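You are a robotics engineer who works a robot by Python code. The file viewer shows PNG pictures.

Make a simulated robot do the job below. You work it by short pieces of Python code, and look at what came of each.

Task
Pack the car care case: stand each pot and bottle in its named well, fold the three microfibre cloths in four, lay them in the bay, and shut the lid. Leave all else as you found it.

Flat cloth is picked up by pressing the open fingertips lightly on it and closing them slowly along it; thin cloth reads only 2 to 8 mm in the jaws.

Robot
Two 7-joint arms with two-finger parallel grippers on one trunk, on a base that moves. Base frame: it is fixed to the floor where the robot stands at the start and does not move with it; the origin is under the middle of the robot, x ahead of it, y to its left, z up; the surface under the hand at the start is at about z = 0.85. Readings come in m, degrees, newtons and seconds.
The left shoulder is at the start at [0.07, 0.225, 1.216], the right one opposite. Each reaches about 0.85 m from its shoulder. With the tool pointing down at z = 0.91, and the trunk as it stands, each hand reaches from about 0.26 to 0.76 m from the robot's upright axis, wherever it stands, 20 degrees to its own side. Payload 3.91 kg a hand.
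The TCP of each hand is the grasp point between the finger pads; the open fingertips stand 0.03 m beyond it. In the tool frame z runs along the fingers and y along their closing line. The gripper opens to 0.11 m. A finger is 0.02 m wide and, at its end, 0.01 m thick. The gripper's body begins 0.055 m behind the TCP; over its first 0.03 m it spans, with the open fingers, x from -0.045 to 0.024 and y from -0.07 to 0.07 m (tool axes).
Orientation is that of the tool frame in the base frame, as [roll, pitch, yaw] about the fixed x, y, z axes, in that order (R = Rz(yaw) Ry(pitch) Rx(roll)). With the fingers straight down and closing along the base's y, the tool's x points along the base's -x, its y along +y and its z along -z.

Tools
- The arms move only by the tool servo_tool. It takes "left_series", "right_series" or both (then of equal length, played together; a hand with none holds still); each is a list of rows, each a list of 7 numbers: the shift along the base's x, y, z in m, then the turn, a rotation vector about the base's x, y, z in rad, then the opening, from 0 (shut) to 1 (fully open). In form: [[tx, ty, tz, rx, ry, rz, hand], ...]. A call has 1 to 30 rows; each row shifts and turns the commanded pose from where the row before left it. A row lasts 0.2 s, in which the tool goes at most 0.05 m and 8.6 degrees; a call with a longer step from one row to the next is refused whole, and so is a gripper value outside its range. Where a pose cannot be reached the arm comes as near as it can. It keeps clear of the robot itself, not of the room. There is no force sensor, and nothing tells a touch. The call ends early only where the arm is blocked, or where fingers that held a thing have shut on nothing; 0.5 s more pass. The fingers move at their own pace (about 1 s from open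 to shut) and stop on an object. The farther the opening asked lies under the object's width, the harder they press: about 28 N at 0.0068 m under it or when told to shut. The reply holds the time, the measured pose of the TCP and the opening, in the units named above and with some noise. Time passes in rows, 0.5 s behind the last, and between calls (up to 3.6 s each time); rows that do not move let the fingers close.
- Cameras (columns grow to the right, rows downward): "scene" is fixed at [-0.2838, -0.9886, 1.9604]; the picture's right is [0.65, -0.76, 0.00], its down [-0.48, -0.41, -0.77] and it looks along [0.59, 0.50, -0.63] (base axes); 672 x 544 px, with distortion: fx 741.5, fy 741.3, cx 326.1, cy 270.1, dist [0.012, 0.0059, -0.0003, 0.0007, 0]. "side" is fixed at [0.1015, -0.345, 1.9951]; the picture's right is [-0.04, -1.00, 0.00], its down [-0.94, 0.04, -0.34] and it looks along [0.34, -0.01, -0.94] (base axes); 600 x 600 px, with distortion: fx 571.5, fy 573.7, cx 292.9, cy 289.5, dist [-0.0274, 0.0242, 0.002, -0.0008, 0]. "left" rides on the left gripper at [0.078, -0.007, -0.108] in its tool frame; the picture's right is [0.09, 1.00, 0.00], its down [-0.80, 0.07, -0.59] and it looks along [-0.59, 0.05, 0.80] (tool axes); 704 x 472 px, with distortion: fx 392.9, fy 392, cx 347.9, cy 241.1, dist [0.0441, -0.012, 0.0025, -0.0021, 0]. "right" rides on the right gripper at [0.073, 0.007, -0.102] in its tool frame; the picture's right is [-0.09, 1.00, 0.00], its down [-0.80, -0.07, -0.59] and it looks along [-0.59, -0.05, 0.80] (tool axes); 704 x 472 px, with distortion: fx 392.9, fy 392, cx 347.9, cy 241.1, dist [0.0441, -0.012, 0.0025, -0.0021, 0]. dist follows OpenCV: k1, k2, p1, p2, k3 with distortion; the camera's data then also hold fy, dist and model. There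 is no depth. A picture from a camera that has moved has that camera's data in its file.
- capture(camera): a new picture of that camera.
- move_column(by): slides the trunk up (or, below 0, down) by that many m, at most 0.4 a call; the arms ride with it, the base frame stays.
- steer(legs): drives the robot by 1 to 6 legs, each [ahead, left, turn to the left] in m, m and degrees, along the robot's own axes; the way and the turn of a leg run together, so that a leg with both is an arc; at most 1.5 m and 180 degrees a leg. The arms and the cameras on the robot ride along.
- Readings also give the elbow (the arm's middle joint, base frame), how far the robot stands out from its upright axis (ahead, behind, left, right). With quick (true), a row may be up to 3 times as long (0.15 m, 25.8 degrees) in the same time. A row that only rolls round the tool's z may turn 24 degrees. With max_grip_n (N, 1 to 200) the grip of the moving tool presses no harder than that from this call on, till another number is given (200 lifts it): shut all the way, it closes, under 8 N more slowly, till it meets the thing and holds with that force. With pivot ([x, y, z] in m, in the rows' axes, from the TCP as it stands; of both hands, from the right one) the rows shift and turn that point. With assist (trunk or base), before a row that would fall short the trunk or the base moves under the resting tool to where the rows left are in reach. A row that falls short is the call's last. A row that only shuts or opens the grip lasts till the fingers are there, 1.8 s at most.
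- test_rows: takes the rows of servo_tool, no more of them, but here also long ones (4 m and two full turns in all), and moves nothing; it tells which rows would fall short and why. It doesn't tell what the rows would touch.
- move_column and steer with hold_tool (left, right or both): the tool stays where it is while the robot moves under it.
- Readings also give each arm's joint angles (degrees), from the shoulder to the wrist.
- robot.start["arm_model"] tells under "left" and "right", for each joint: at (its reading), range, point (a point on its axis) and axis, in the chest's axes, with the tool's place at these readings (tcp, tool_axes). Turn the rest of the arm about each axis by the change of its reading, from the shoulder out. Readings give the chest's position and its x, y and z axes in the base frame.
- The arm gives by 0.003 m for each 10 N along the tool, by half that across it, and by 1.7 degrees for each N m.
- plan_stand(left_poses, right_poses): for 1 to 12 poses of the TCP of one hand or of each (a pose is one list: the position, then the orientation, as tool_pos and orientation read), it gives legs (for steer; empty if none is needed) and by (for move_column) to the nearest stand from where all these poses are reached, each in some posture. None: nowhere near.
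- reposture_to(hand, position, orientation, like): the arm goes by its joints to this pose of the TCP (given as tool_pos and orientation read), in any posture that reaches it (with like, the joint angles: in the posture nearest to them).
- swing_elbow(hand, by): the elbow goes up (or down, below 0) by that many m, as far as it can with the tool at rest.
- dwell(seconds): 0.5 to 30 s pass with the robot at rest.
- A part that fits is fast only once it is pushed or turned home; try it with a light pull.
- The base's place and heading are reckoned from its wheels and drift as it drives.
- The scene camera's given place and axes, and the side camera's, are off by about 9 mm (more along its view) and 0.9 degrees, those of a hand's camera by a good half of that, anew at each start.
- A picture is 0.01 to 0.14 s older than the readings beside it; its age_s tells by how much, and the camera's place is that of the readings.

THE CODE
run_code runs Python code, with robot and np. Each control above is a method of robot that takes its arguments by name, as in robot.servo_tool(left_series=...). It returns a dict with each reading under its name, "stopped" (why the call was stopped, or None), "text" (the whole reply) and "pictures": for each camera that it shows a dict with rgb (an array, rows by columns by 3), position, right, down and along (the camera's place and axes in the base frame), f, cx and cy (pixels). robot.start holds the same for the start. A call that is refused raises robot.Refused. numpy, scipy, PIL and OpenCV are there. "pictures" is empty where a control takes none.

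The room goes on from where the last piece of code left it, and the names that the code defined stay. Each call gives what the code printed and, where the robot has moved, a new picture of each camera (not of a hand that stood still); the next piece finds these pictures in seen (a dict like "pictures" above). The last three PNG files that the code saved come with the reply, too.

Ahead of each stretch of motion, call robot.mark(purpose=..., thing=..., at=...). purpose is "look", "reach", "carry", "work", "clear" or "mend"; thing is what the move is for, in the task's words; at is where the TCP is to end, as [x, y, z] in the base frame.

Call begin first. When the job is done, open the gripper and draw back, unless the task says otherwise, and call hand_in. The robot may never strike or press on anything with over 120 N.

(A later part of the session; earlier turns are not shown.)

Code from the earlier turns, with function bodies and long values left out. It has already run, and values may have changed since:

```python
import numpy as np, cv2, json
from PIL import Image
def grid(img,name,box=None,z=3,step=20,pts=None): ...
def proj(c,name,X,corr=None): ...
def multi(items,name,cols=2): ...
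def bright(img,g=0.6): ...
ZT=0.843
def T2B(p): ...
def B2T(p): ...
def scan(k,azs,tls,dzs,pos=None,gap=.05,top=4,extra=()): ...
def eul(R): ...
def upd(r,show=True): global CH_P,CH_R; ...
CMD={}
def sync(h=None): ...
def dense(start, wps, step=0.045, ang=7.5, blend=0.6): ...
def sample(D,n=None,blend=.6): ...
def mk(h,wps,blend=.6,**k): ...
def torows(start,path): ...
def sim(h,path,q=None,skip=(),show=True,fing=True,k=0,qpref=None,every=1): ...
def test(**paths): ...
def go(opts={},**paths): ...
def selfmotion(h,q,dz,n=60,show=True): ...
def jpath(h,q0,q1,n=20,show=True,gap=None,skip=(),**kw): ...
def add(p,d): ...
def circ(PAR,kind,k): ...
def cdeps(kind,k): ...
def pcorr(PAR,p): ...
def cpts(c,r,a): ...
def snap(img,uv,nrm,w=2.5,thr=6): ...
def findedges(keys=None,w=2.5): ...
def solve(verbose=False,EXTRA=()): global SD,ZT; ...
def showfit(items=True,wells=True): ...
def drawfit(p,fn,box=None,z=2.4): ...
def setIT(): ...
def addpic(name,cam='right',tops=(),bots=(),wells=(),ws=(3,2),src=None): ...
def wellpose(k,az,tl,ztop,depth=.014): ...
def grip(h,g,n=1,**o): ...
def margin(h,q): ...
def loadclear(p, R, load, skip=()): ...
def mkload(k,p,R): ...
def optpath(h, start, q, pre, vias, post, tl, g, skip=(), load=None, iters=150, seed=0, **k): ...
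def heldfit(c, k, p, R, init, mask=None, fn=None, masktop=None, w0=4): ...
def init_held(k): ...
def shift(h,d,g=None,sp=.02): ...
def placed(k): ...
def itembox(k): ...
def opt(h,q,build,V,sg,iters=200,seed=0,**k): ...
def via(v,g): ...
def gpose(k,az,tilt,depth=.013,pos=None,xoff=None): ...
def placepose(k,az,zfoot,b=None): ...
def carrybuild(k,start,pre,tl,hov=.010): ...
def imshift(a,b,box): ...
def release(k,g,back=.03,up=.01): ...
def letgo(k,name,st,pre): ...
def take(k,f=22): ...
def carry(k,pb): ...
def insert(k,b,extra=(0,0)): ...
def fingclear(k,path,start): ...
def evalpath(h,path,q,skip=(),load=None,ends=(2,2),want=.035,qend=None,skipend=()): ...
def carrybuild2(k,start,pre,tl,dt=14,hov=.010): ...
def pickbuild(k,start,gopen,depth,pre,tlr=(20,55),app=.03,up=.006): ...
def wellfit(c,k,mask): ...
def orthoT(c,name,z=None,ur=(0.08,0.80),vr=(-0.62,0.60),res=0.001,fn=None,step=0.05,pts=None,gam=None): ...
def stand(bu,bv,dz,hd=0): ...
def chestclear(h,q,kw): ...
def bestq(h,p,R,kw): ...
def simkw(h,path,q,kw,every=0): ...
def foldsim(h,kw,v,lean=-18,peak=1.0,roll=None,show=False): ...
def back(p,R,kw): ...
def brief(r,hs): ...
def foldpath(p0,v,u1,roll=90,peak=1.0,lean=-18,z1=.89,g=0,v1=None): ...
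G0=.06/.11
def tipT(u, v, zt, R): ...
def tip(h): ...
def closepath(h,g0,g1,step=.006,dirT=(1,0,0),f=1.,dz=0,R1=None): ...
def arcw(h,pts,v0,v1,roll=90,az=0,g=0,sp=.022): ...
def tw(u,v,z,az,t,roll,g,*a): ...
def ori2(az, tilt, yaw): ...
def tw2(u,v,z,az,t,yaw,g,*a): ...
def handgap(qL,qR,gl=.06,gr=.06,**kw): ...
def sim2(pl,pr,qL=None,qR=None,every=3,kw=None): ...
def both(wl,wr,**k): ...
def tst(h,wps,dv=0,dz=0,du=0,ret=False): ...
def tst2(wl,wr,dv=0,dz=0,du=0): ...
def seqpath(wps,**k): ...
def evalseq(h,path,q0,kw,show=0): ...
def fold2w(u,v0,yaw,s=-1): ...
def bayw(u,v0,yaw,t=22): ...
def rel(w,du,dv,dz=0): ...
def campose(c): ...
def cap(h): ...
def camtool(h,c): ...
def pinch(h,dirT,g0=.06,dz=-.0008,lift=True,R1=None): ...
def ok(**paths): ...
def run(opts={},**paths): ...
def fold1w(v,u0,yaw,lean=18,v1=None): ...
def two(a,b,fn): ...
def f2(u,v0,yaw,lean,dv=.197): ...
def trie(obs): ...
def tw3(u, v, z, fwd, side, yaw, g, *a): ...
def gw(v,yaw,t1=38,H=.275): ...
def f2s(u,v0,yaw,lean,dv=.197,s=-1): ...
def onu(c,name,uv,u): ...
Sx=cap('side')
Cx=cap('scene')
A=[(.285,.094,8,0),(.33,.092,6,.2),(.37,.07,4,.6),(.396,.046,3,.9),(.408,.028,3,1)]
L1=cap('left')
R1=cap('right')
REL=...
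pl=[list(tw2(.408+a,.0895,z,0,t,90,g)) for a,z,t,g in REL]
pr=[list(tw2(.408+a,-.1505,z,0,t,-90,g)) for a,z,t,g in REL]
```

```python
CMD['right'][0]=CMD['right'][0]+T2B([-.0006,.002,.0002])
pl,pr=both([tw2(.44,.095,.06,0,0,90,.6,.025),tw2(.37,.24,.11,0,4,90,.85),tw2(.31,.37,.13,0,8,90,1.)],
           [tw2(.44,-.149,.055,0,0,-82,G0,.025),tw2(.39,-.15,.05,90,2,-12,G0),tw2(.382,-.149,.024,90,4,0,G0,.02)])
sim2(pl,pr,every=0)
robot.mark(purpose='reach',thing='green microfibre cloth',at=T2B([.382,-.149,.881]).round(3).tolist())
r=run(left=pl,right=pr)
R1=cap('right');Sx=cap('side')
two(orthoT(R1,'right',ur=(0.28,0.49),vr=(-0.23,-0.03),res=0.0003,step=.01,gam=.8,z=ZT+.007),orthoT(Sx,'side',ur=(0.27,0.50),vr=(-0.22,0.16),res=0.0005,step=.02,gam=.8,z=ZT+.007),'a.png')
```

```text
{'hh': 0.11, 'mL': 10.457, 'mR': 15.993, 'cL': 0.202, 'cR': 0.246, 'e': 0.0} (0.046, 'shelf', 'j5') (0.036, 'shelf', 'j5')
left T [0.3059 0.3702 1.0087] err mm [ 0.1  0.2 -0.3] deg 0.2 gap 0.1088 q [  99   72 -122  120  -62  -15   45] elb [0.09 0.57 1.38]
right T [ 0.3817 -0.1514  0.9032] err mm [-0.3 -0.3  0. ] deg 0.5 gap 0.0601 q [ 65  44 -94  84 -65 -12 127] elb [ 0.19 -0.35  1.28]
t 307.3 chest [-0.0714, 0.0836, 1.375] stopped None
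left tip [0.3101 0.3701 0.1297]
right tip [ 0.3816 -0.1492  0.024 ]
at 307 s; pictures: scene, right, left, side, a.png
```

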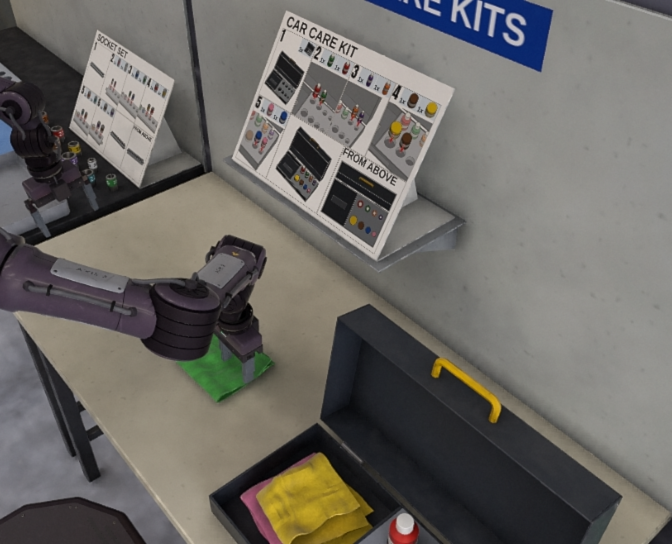

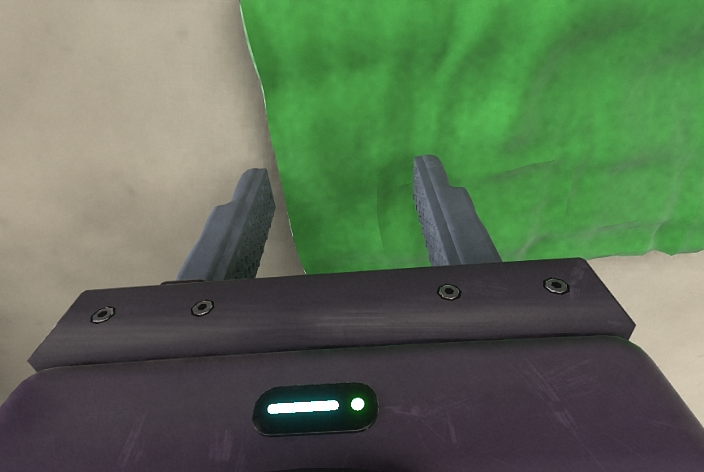

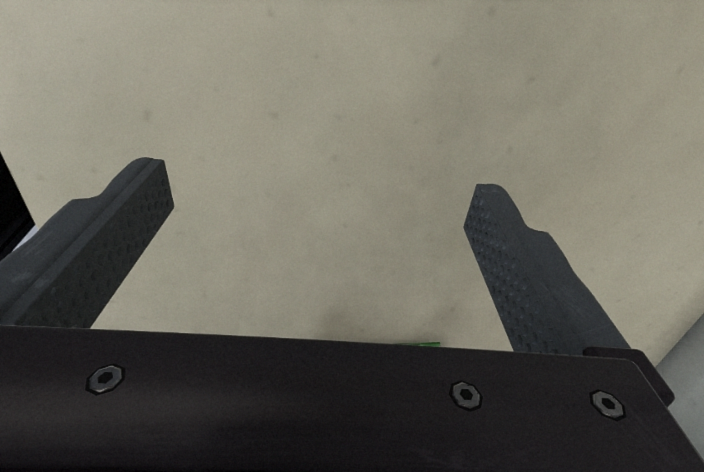

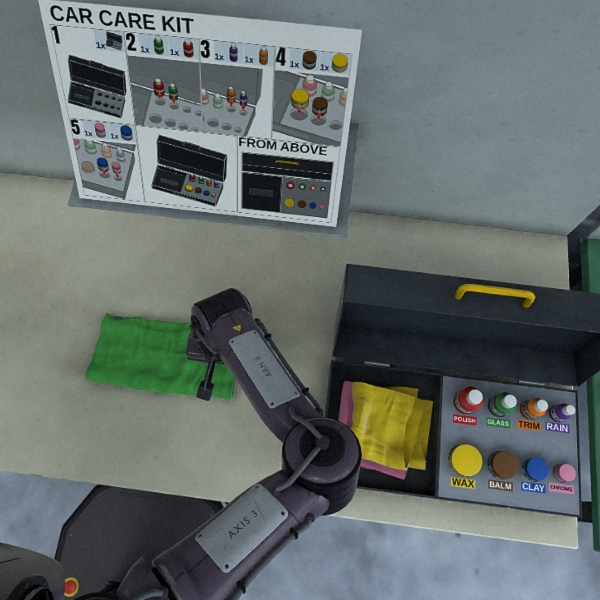

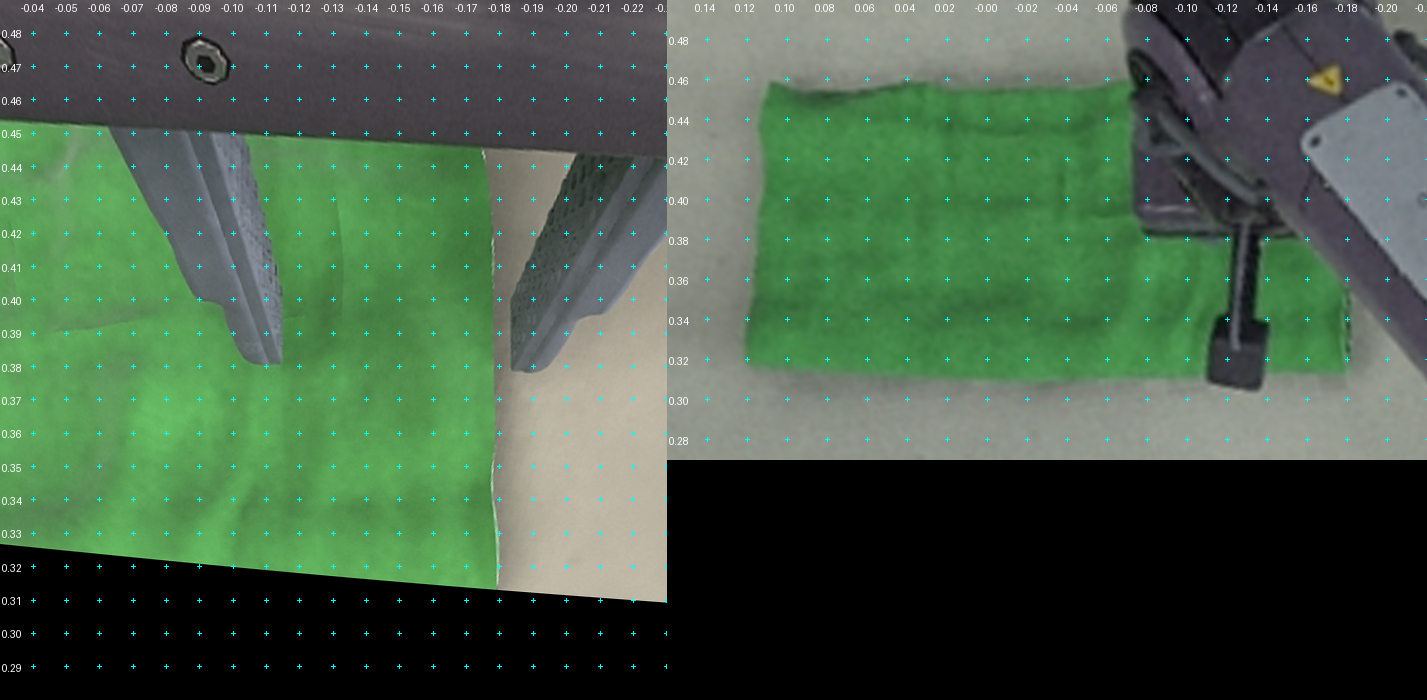

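```python
r=run(right=mk('right',[tw2(.383,-.1522,.012,90,4,0,G0,.02),tw2(.383,-.1522,.0010,90,4,0,G0,.008)],blend=.4))
robot.mark(purpose='work',thing='green microfibre cloth',at=T2B([.383,.07,.905]).round(3).tolist())
r=run(right=pinch('right',(0,1,0),dz=-.0005))
for lean in [23,20,17]:
    w=[tw2(.383,-.093,.061,-90,-1,0,0,.022),tw2(.383,-.055,.086,-90,lean*.18,0,0,.022),tw2(.383,-.013,.089,-90,lean*.45,0,0,.022),tw2(.383,.027,.070,-90,lean*.75,0,0,.022),tw2(.383,.050,.048,-90,lean*.95,0,0,.022),tw2(.383,.062,.030,-90,lean,0,0,.022)]
    pa=mk('right',w);print(lean,ok(right=pa));sim2(None,pa,every=0)
```

```text
right T [ 0.3835 -0.1541  0.8817] err mm [0.5 0.2 1.5] deg 0.5 gap 0.0601 q [ 63  42 -94  81 -62 -12 124] elb [ 0.19 -0.34  1.27]
t 308.3 chest [-0.0715, 0.0839, 1.3751] stopped None
right tip [ 0.3834 -0.152   0.0025]
right T [ 0.3833 -0.121   0.9112] err mm [0.3 0.3 0.5] deg 0.2 gap 0.0081 q [ 66  40 -93  85 -66 -14 131] elb [ 0.2  -0.34  1.28]
t 311.4 chest [-0.0714, 0.0841, 1.3758] stopped None
right tip [ 0.3834 -0.119   0.032 ]
23 (True, 'every row is in reach')
{'hh': 0.099, 'mL': 22.2, 'mR': 1.0, 'cL': 0.202, 'cR': 0.177, 'e': 0.0} (0.194, 'nthings', 'cam') (0.083, 'table', 'body')
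20 (True, 'every row is in reach')
{'hh': 0.117, 'mL': 22.2, 'mR': 1.002, 'cL': 0.202, 'cR': 0.186, 'e': 0.0} (0.194, 'nthings', 'cam') (0.088, 'table', 'body')
17 (True, 'every row is in reach')
{'hh': 0.136, 'mL': 22.2, 'mR': 1.0, 'cL': 0.202, 'cR': 0.192, 'e': 0.0} (0.194, 'nthings', 'cam') (0.089, 'shelf', 'j5')
at 312 s; pictures: scene, right, side
```

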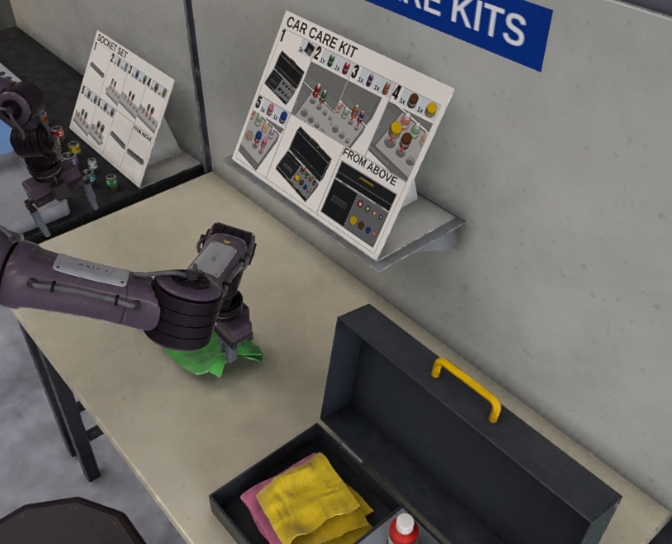

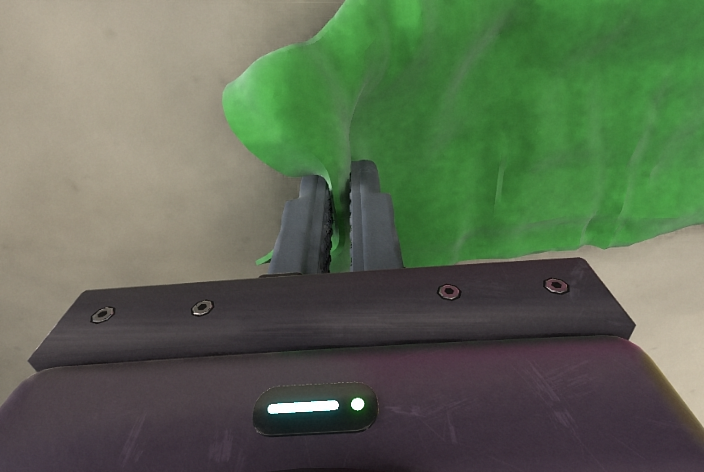

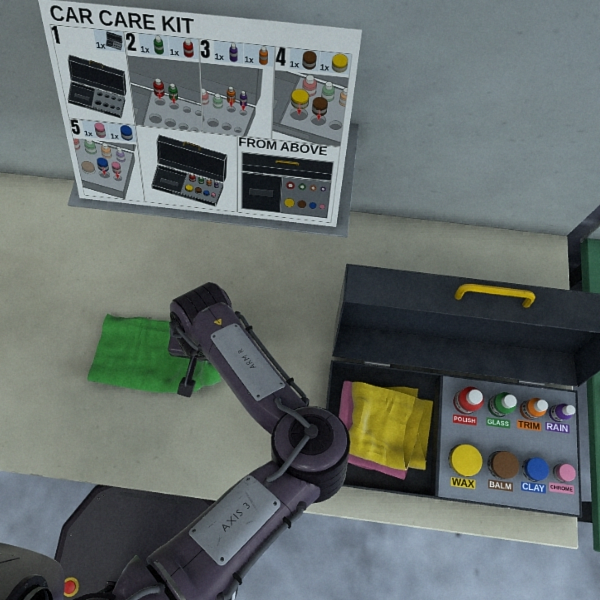

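```python
lean=23
w=[tw2(.383,-.093,.061,-90,-1,0,0,.022),tw2(.383,-.056,.086,-90,lean*.18,0,0,.022),tw2(.383,-.015,.089,-90,lean*.45,0,0,.022),tw2(.383,.023,.070,-90,lean*.75,0,0,.022),tw2(.383,.046,.048,-90,lean*.95,0,0,.022),tw2(.383,.057,.030,-90,lean,0,0,.022)]
r=run(right=mk('right',w))
R1=cap('right');orthoT(R1,'right',ur=(0.28,0.49),vr=(-0.08,0.16),res=0.0003,step=.01,gam=.8,z=ZT+.007,fn='a.png')
```

```text
right T [0.3831 0.0689 0.9074] err mm [0.1 0.2 0.5] deg 0.2 gap 0.0077 q [  73  -19 -119   40  -83   -4  154] elb [ 0.24 -0.04  1.28]
t 315.5 chest [-0.0709, 0.0861, 1.3765] stopped None
right tip [0.3831 0.0572 0.0305]
at 315 s; pictures: scene, right, side, a.png
```

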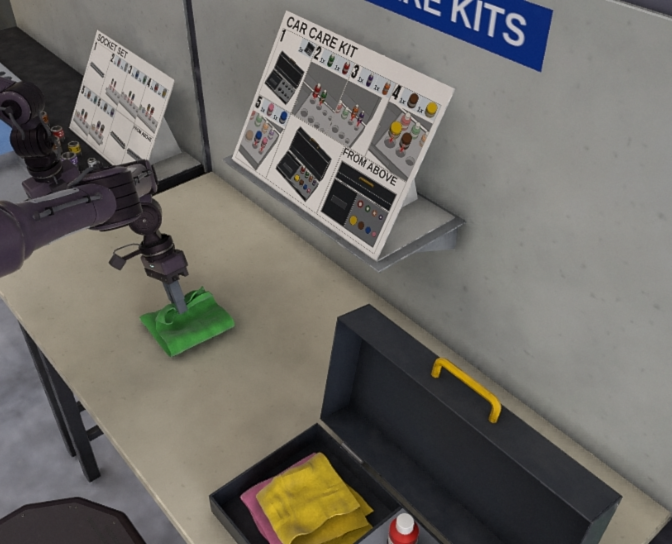

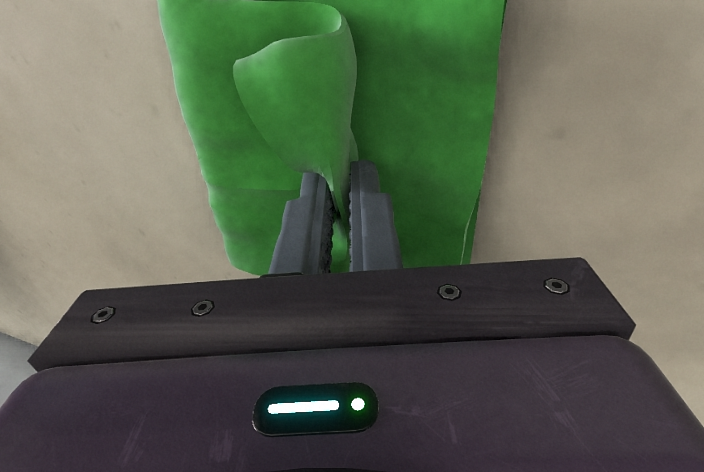

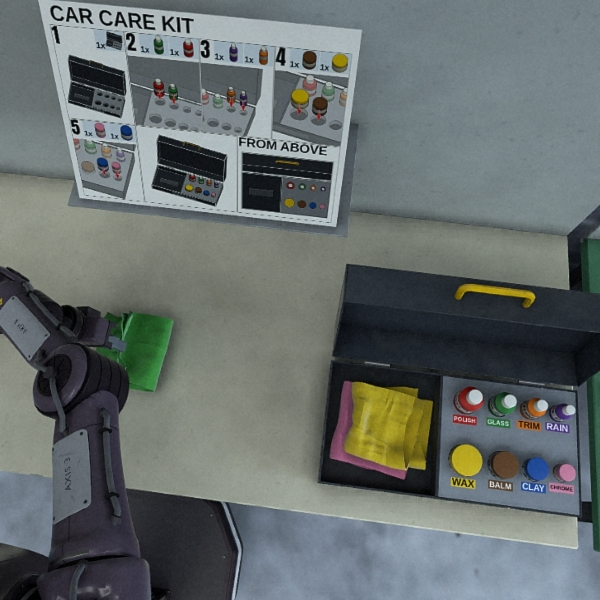

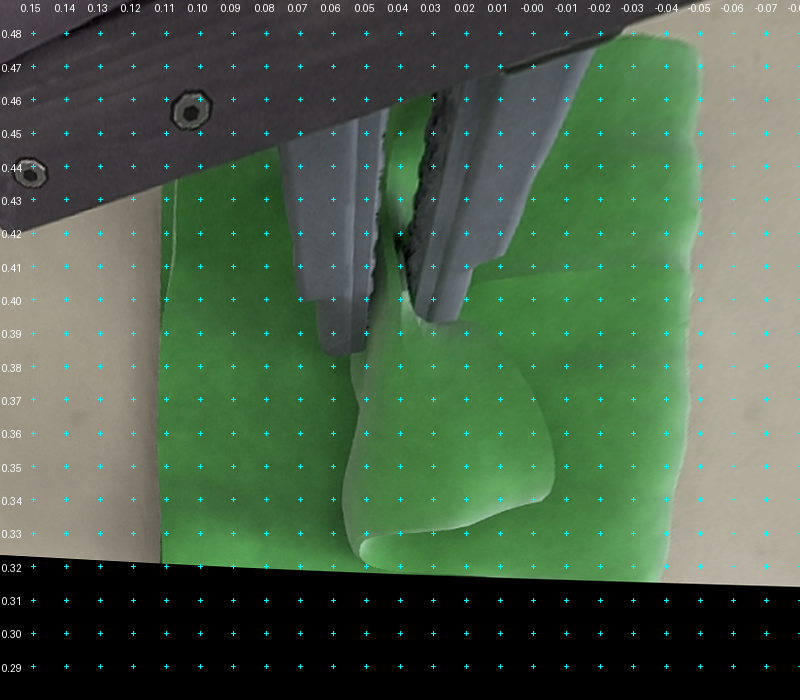

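```python
pa=[list(tw2(.383,.058+a,z,-90,t,0,g)) for a,z,t,g in [(0,.029,22.5,0),(.001,.029,21,.2),(.007,.028,19,.36),(.016,.027,15,.5),(.027,.026,11,.55),(.039,.025,7,.55)]]
robot.mark(purpose='clear',thing='green microfibre cloth',at=pa[-1][0].round(3).tolist())
r=run(right=pa)
grid(bright(cap('scene')['rgb'],.8),'a.png',(120,260,250,370),7,20)
```

```text
right T [0.3823 0.1003 0.9051] err mm [-0.7 -0.4  1.1] deg 0.4 gap 0.0608 q [  74   -8 -111   55  -72   -6  155] elb [ 0.26 -0.1   1.29]
t 317.1 chest [-0.071, 0.0858, 1.3765] stopped None
right tip [0.3823 0.0964 0.0261]
at 317 s; pictures: scene, right, side, a.png
```

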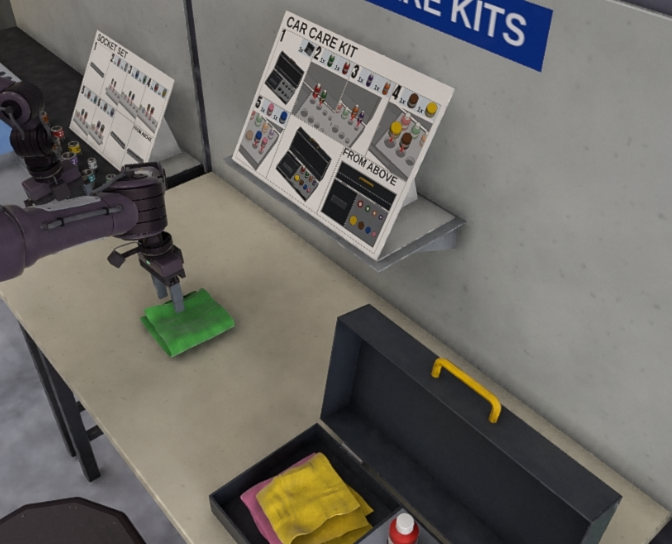

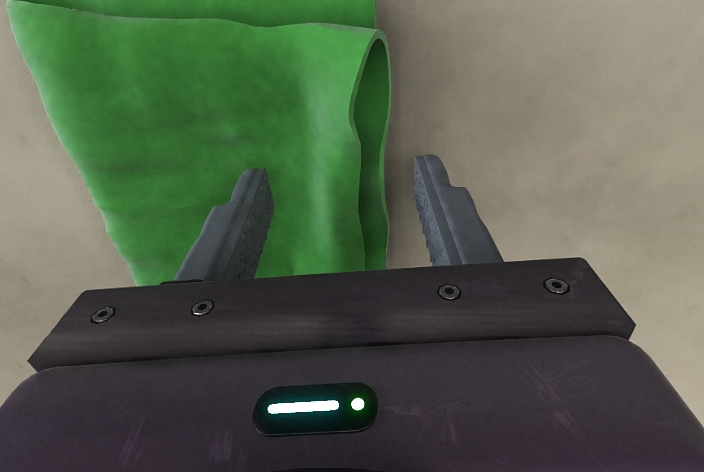

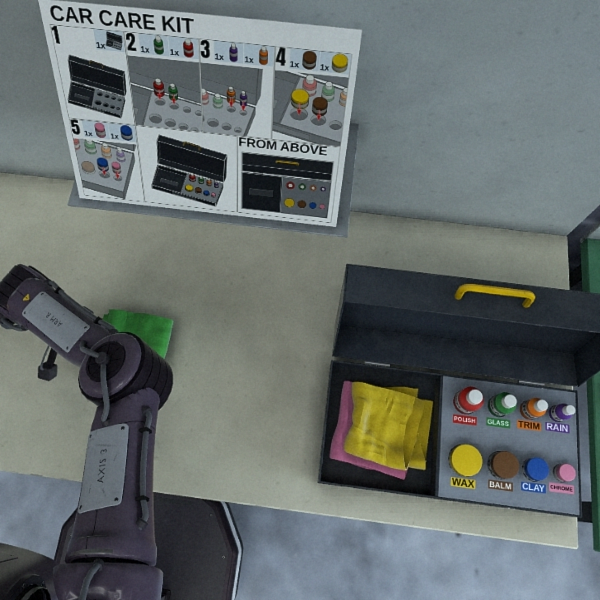

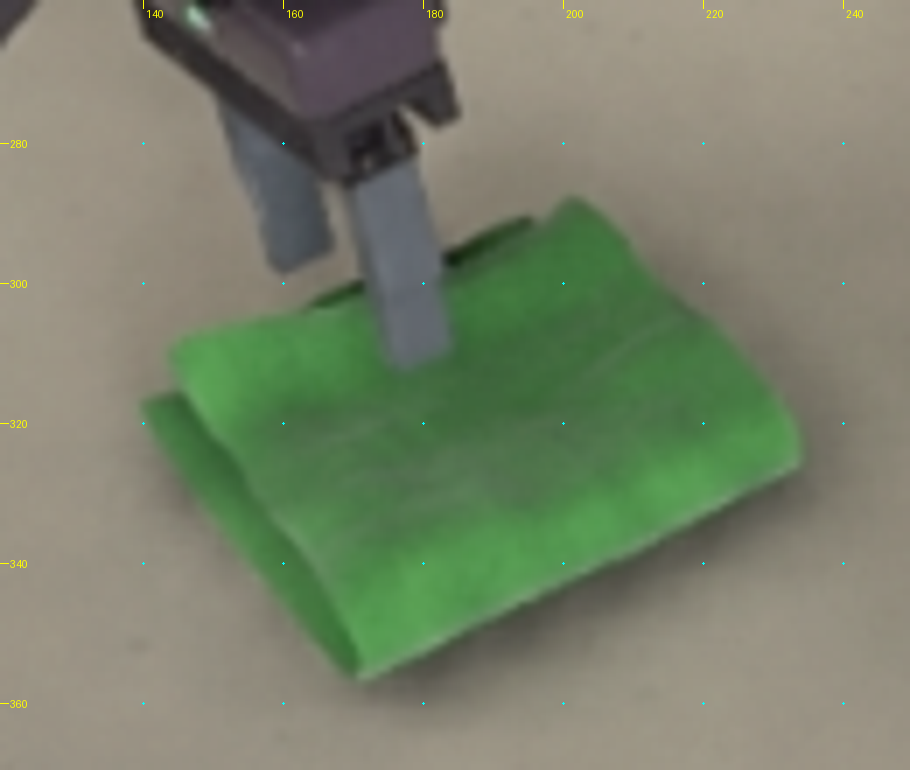

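```python
pa=mk('right',[tw2(.383,.10,.062,-90,3,0,.55,.03),tw2(.385,-.008,.06,90,5,0,.52)])
robot.mark(purpose='reach',thing='green microfibre cloth',at=T2B([.385,-.008,.885]).round(3).tolist())
r=run(right=pa)
R1=cap('right');Sx=cap('side')
two(orthoT(R1,'right',ur=(0.28,0.49),vr=(-0.08,0.16),res=0.0003,step=.01,gam=.8,z=ZT+.012),orthoT(Sx,'side',ur=(0.28,0.49),vr=(-0.08,0.16),res=0.0003,step=.02,gam=.8,z=ZT+.012),'a.png')
```

```text
right T [ 0.3856 -0.0106  0.9398] err mm [0.6 0.  0.6] deg 0.3 gap 0.058 q [  78   24 -106   85  -64   -6  149] elb [ 0.25 -0.26  1.31]
t 319.5 chest [-0.0711, 0.0847, 1.3759] stopped None
right tip [ 0.3857 -0.0081  0.0606]
at 320 s; pictures: scene, right, side, a.png
```

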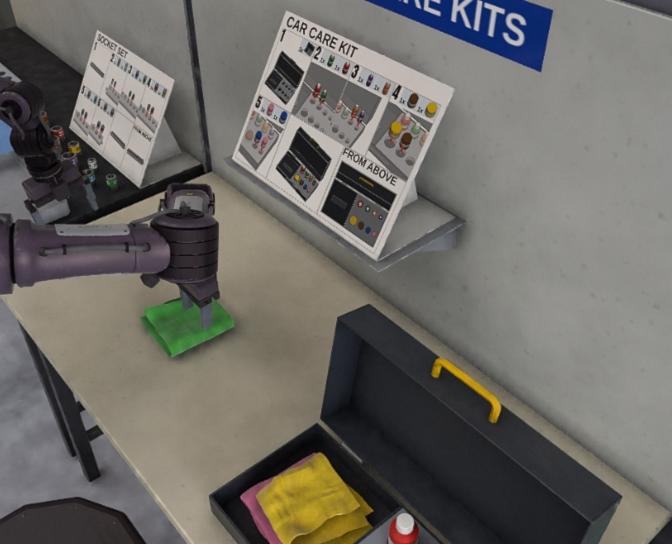

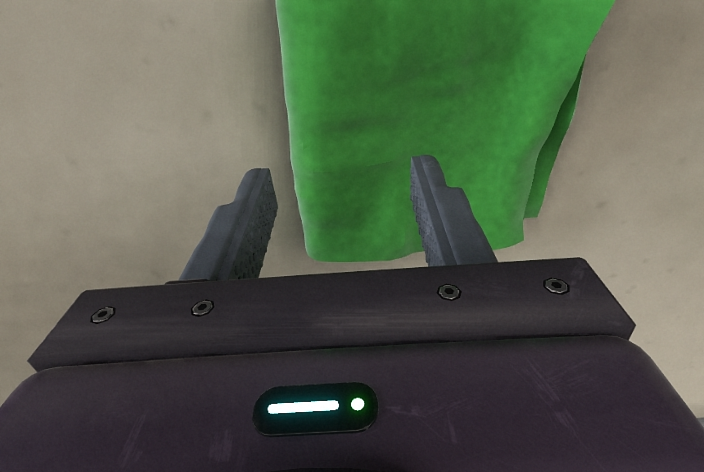

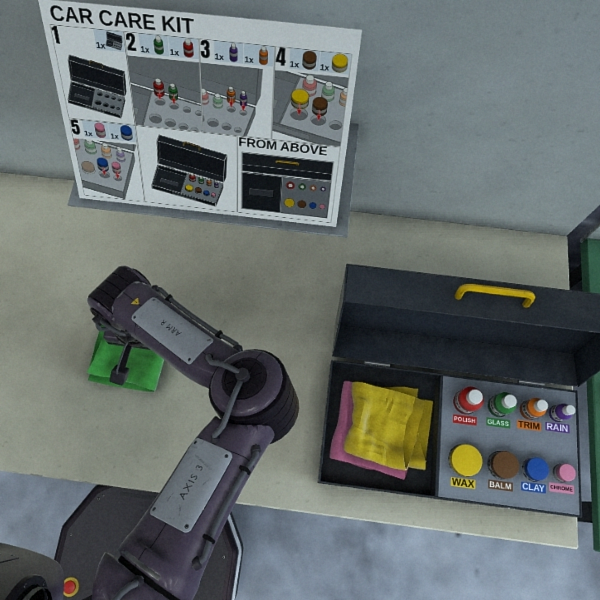

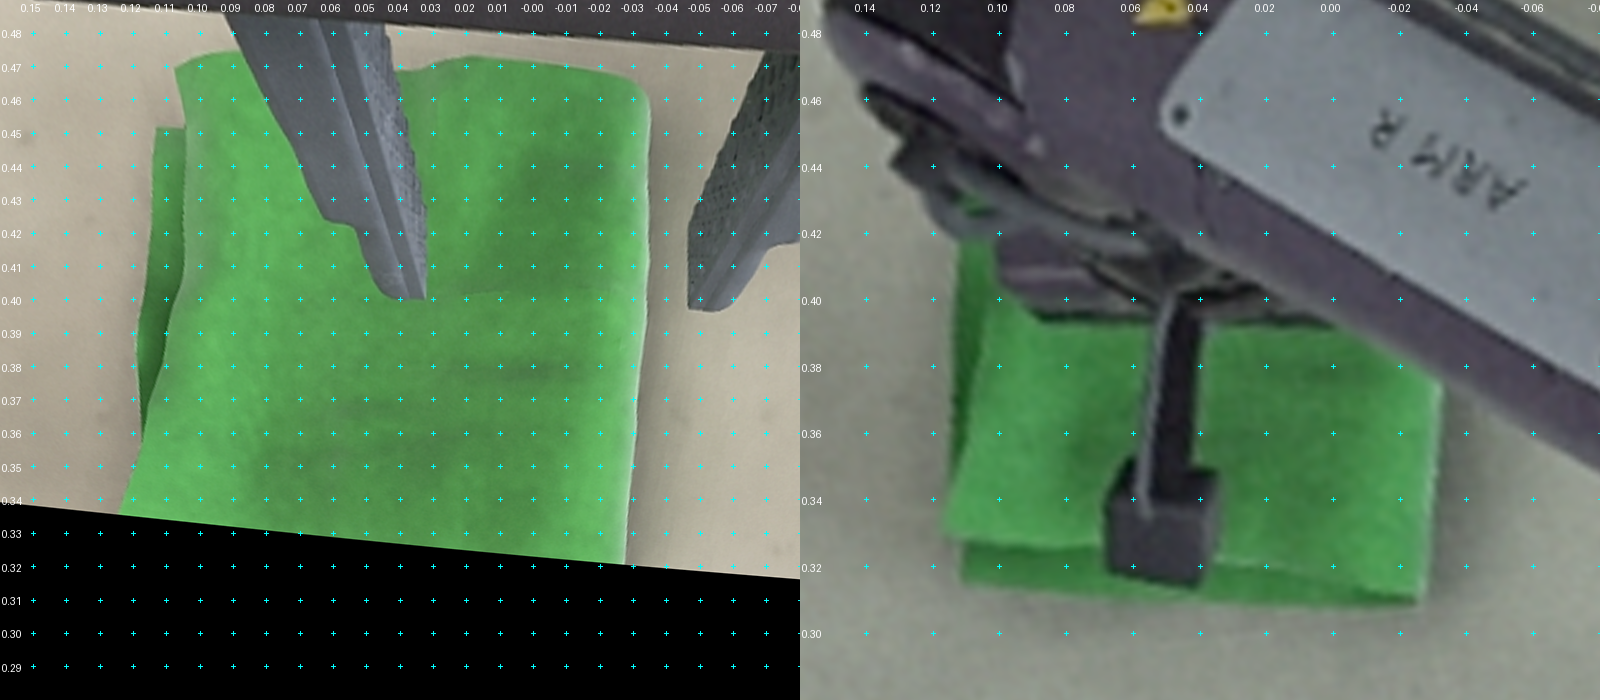

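```python
g0=.049
r=run(right=mk('right',[tw2(.387,-.0115,.03,90,8,0,g0/.11,.025),tw2(.387,-.0115,.0040,90,8,0,g0/.11,.012)],blend=.4))
r=run(right=pinch('right',(0,1,0),g0=g0,dz=.0003,lift=False,R1=ori2(90,13,0)))
```

```text
right T [ 0.3873 -0.0159  0.884 ] err mm [ 0.3 -0.2  1. ] deg 0.2 gap 0.049 q [  73   24 -109   78  -54   -6  143] elb [ 0.25 -0.26  1.29]
t 320.8 chest [-0.0714, 0.0848, 1.3754] stopped None
right tip [ 0.3874 -0.0118  0.005 ]
right T [0.3881 0.0019 0.8863] err mm [ 1.1 -0.4  2.5] deg 0.2 gap 0.0081 q [  71   25 -108   79  -51   -4  141] elb [ 0.24 -0.27  1.28]
t 323.0 chest [-0.0716, 0.0848, 1.3754] stopped None
right tip [0.3882 0.0087 0.0078]
at 323 s; pictures: scene, right, side
```

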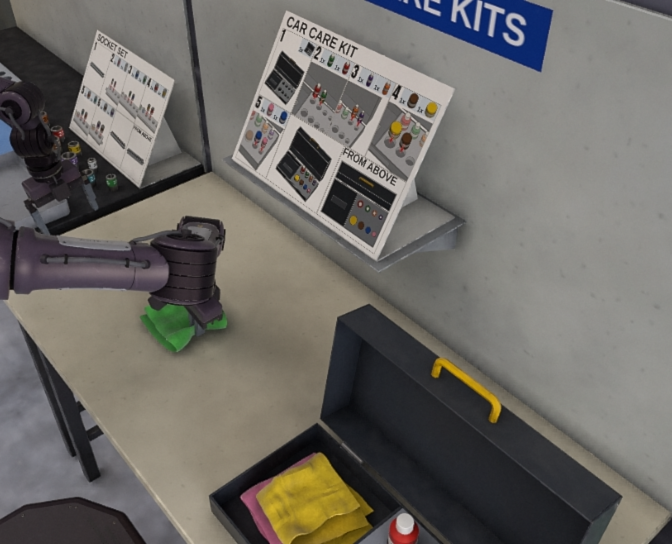

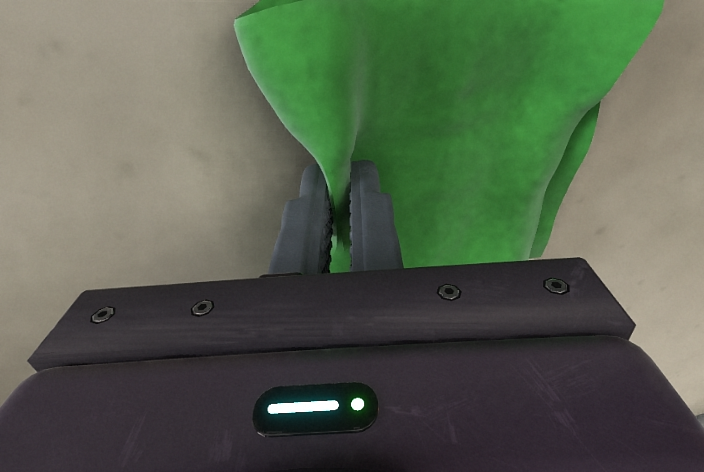

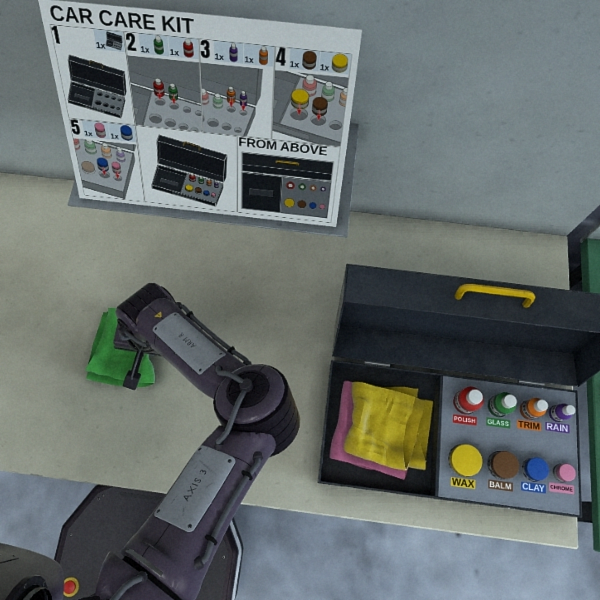

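```python
pa=mk('right',[tw3(.385,-.003,.04,0,12,0,0,.025),tw3(.358,-.10,.10,5,6,0,0,.035),tw3(.312,-.26,.158,12,3,0,0,.04),tw3(.294,-.375,.178,12,3,0,0,.035),tw3(.293,-.44,.162,9,7,0,0,.025),tw3(.293,-.487,.118,4,13,0,0,.02),tw3(.293,-.513,.072,0,18,0,0,.02)])
print(len(pa),sim('right',pa,every=4))
robot.mark(purpose='carry',thing='green microfibre cloth',at=pa[-1][0].round(3).tolist())
r=run(right=pa)
S5=cap('side');C5=cap('scene');R5=cap('right')
two(orthoT(S5,'side',ur=(0.18,0.41),vr=(-0.60,-0.34),res=0.0003,step=.02,gam=.7,z=.91),Image.fromarray(bright(C5['rgb'],.7)[400:544,210:400]).resize((950,720),Image.BICUBIC),'a.png')
```

```text
0 [0.387 0.001 0.887] [  71   25 -107   78  -51   -3  141] elb [ 0.24 -0.26  1.28] (0.005, 'table', 'finger') 
4 [ 0.364 -0.074  0.96 ] [  80   41 -107   99  -59   -9  145] elb [ 0.21 -0.34  1.33] (0.079, 'table', 'finger') 
8 [ 0.322 -0.209  1.018] [  89   71 -109  118  -62  -13  133] elb [ 0.1  -0.43  1.37] (0.124, 'lidL', 'body') 
12 [ 0.292 -0.347  1.051] [  94   94 -107  116  -66   -7  108] elb [-0.03 -0.45  1.37] (0.124, 'lidL', 'body') 
16 [ 0.289 -0.448  1.035] [  93   94 -108   94  -67    7   89] elb [-0.02 -0.45  1.37] (0.125, 'bayL', 'finger') 
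20 [ 0.292 -0.504  0.98 ] [  85   80 -115   66  -63   26   78] elb [ 0.05 -0.44  1.36] (0.066, 'red', 'body') 
23 [ 0.293 -0.522  0.95 ] [  79   70 -119   50  -61   39   74] elb [ 0.09 -0.43  1.34] (0.025, 'red', 'body') 
24 ((0.005, 'table', 'finger'), array([  78.5455,   69.7113, -118.8178,   49.553 ,  -60.5803,   38.718 ,   74.4629]))
right T [ 0.2932 -0.5246  0.9503] err mm [ 0.2 -2.3  0.5] deg 0.4 gap 0.0074 q [  79   71 -117   51  -61   37   74] elb [ 0.09 -0.43  1.34]
t 328.3 chest [-0.0728, 0.0822, 1.3763] stopped None
right tip [ 0.2932 -0.5155  0.0724]
at 328 s; pictures: scene, right, side, a.png
```

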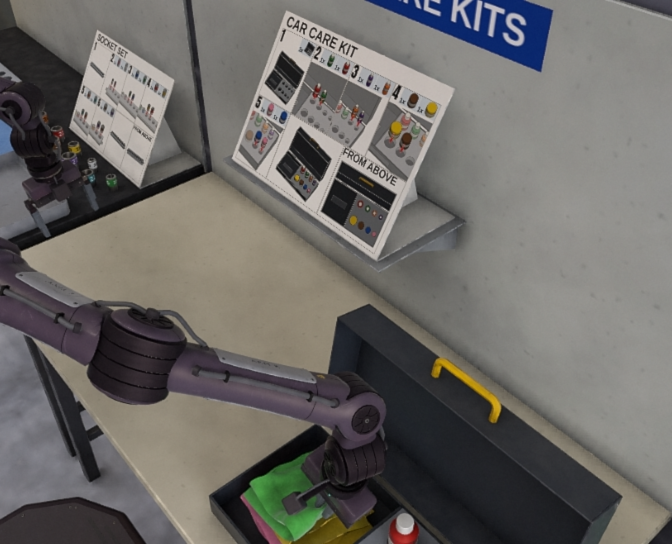

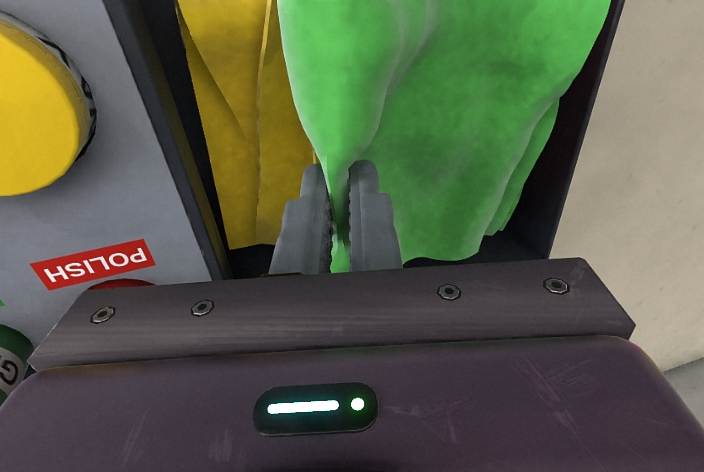

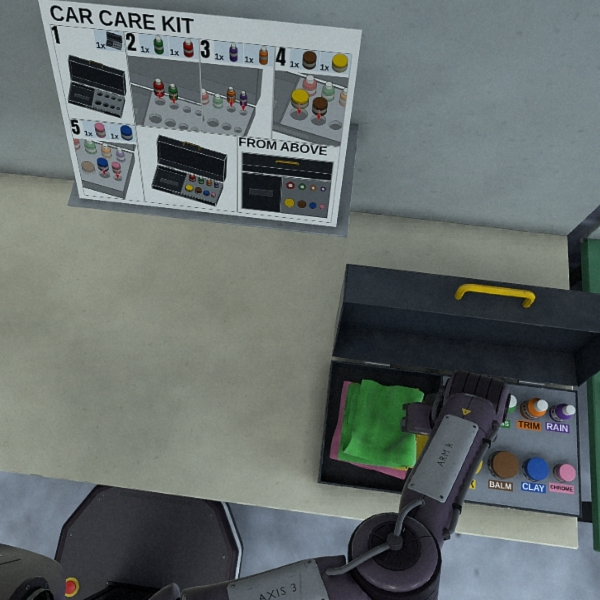

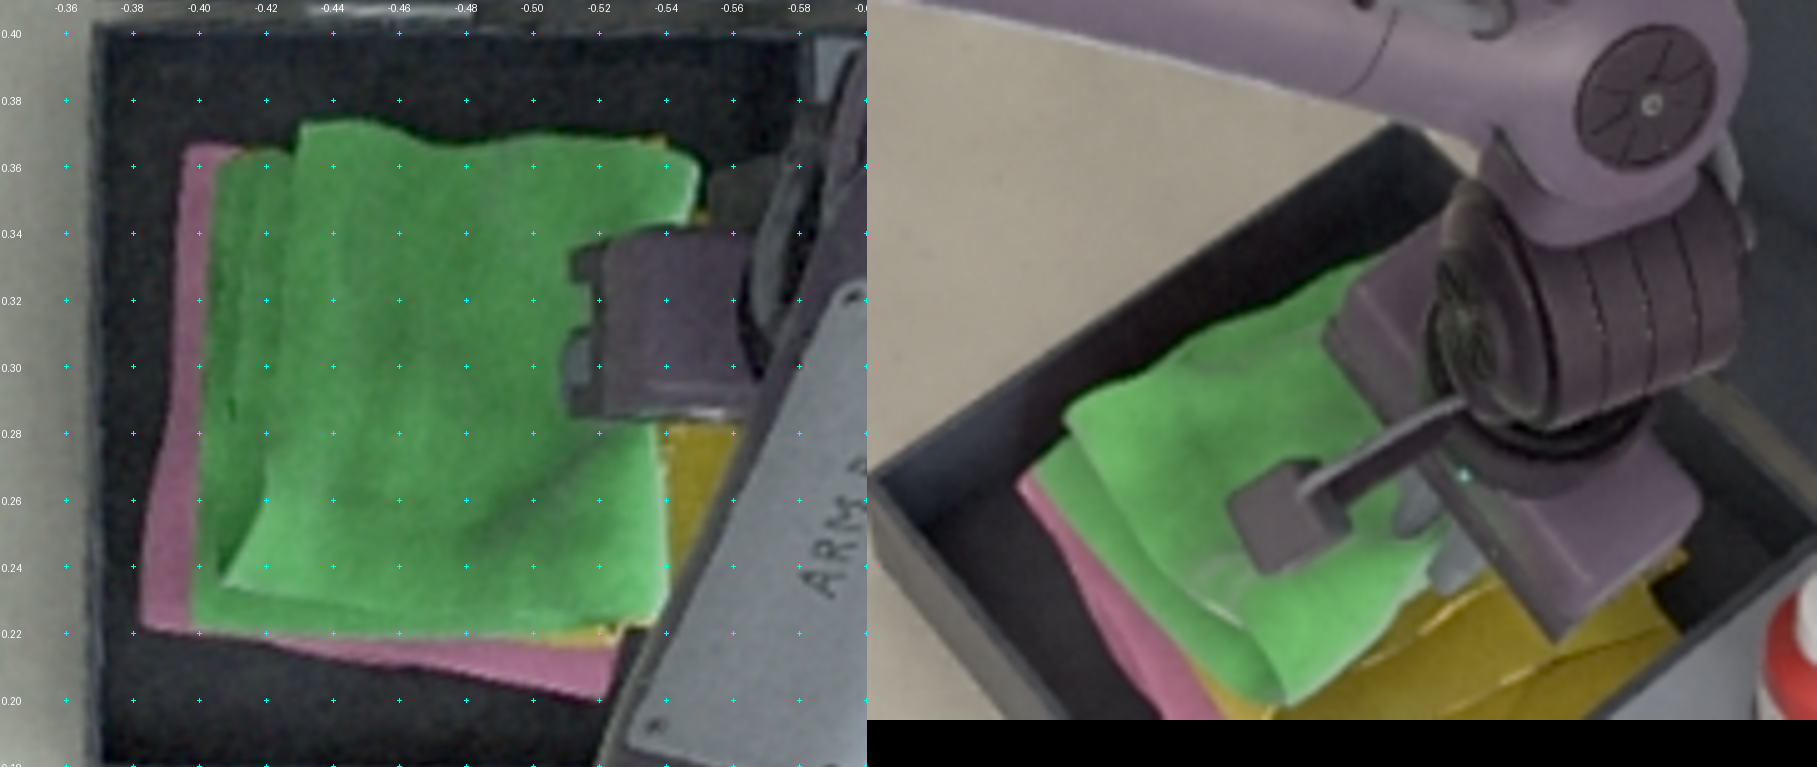

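```python
pa=[list(tw3(.293,v,z,f,t,0,g)) for v,z,f,t,g in [(-.515,.068,0,16,0.),(-.516,.067,0,15,.25),(-.519,.068,0,13,.42),(-.524,.071,0,11,.5),(-.529,.079,1,9,.52),(-.532,.098,3,7,.52),(-.533,.125,6,5,.52),(-.533,.15,10,3,.52)]]
print(sim('right',pa,show=False))
robot.mark(purpose='clear',thing='green microfibre cloth',at=pa[-1][0].round(3).tolist())
r=run(right=pa)
S5=cap('side');C5=cap('scene');R5=cap('right')
two(orthoT(S5,'side',ur=(0.18,0.41),vr=(-0.60,-0.34),res=0.0003,step=.02,gam=.7,z=.91),Image.fromarray(bright(C5['rgb'],.7)[400:544,210:400]).resize((950,720),Image.BICUBIC),'a.png')
```

```text
((0.025, 'red', 'body'), array([  92.8105,   92.5004, -109.7188,   79.9004,  -64.1413,    7.9237,   77.9513]))
right T [ 0.2868 -0.5351  1.0299] err mm [-1.  -0.5  1.1] deg 0.3 gap 0.0577 q [  91   93 -107   81  -65    8   78] elb [-0.02 -0.46  1.37]
t 331.1 chest [-0.0735, 0.0823, 1.3763] stopped None
right tip [ 0.2918 -0.5335  0.1511]
at 331 s; pictures: scene, right, side, a.png
```

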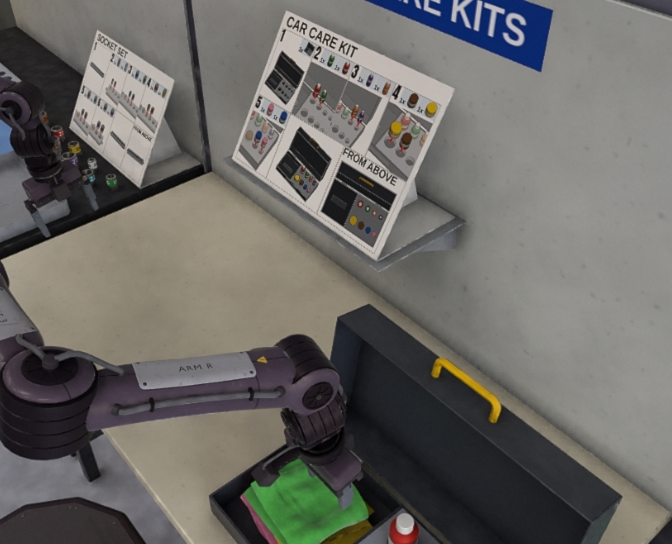

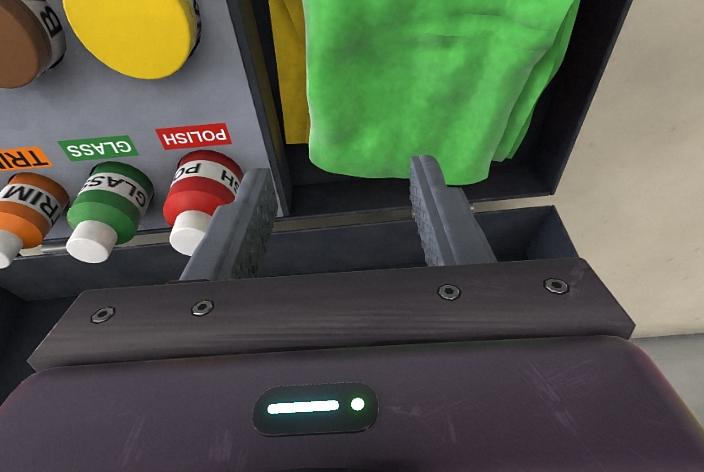

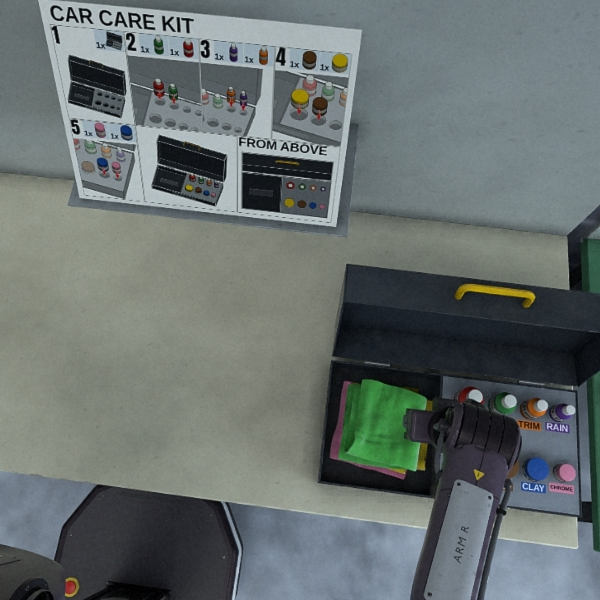

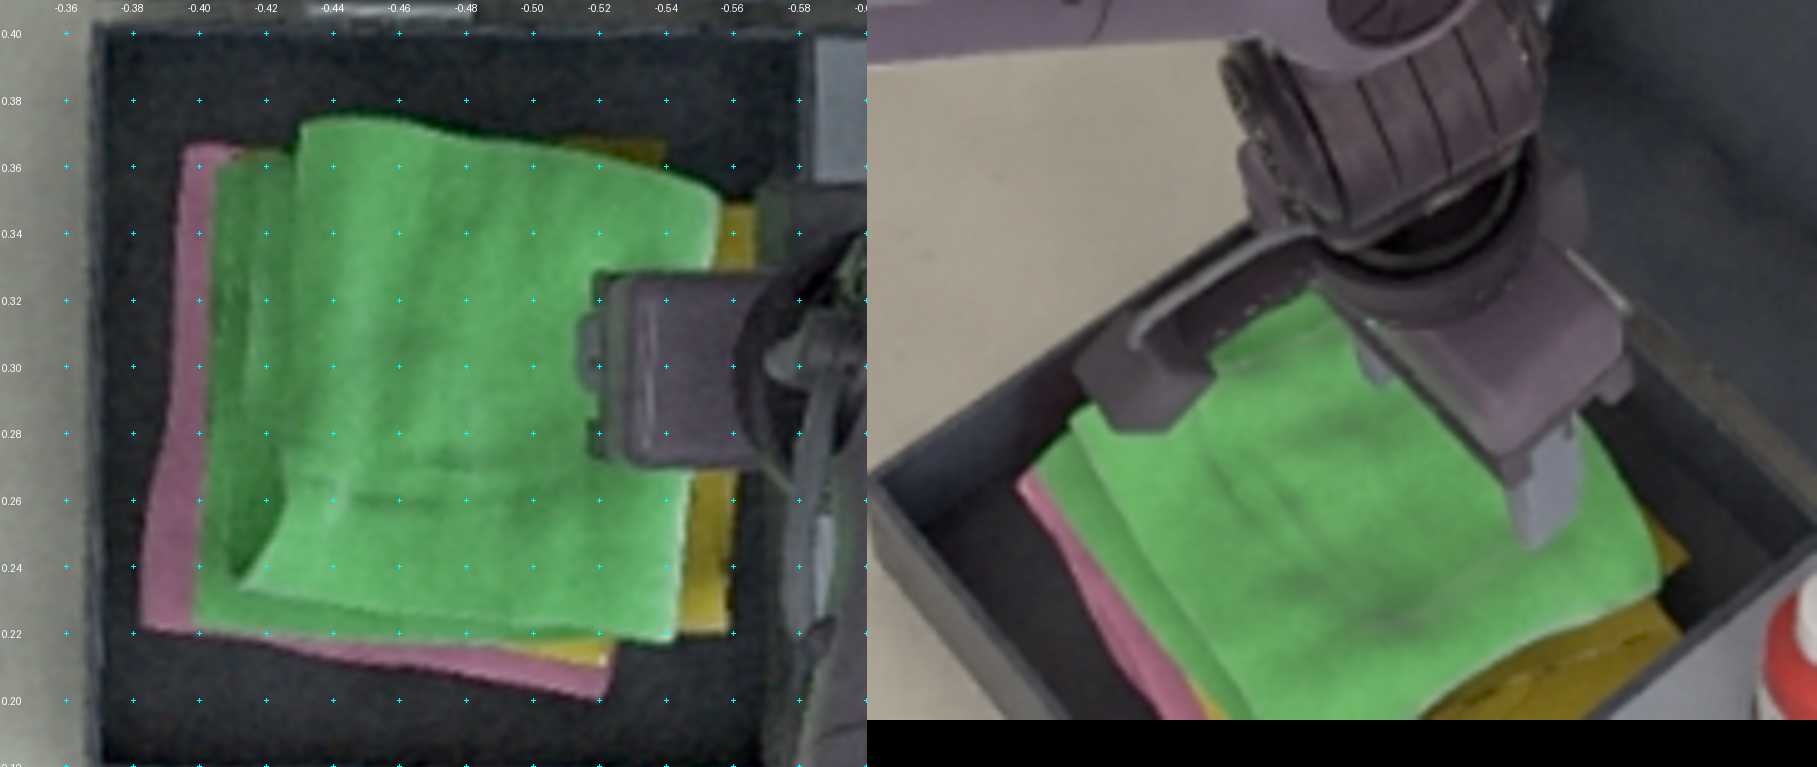

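```python
def sidepx(u,v,z): return proj(S5,'side',T2B([u,v,z]))[0]
print('green L4 far corner',trie([(R5,'right',(488,178)),(S5,'side',sidepx(.372,-.431,.91))]))
print('green spine far',trie([(R5,'right',(312,163)),(S5,'side',sidepx(.35,-.555,.91))]))
print('green top near corner',trie([(C5,'scene',(210+(1070-867)/5,400+420/5)),(S5,'side',sidepx(.233,-.412,.91))]))
print('pink L3 corner earlier',trie([(C5,'scene',(366.6,531.2)),(S5,'side',(428.7,407))]),'L4',trie([(C5,'scene',(360,528.5)),(S5,'side',(421.3,407))]),trie([(C5,'scene',(360,524.5)),(S5,'side',(421.3,407))]))
Sg=[cap('side')['rgb'].astype(float) for i in range(4)];Cg=[cap('scene')['rgb'].astype(float) for i in range(4)]
SG=dict(S5,rgb=np.mean(Sg,0).astype(np.uint8));CG=dict(C5,rgb=np.mean(Cg,0).astype(np.uint8))
multi([(bright(SG['rgb'],.8),(445,270,545,320),8,10),(bright(CG['rgb'],.8),(420,345,520,435),8,10)],'a.png')
orthoT(R5,'right',ur=(0.25,0.45),vr=(-0.72,-0.33),res=0.0004,step=.01,gam=.6,z=.897,fn='b.png')
```

```text
green L4 far corner (array([ 0.371, -0.43 ,  0.912]), [[-1.4, 1.3], [-0.5, 0.4]])
green spine far (array([ 0.352, -0.556,  0.897]), [[-1.7, 0.8], [-0.7, 0.1]])
green top near corner (array([ 0.232, -0.411,  0.926]), [[-0.3, 0.1], [0.1, -0.2]])
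pink L3 corner earlier (array([ 0.342, -0.569,  0.868]), [[0.2, -0.1], [-0.1, 0.1]]) L4 (array([ 0.341, -0.556,  0.861]), [[0.5, -0.2], [-0.2, 0.4]]) (array([ 0.34 , -0.555,  0.871]), [[-0.1, 0.1], [0.1, -0.1]])
at 331 s; pictures: a.png, b.png
```

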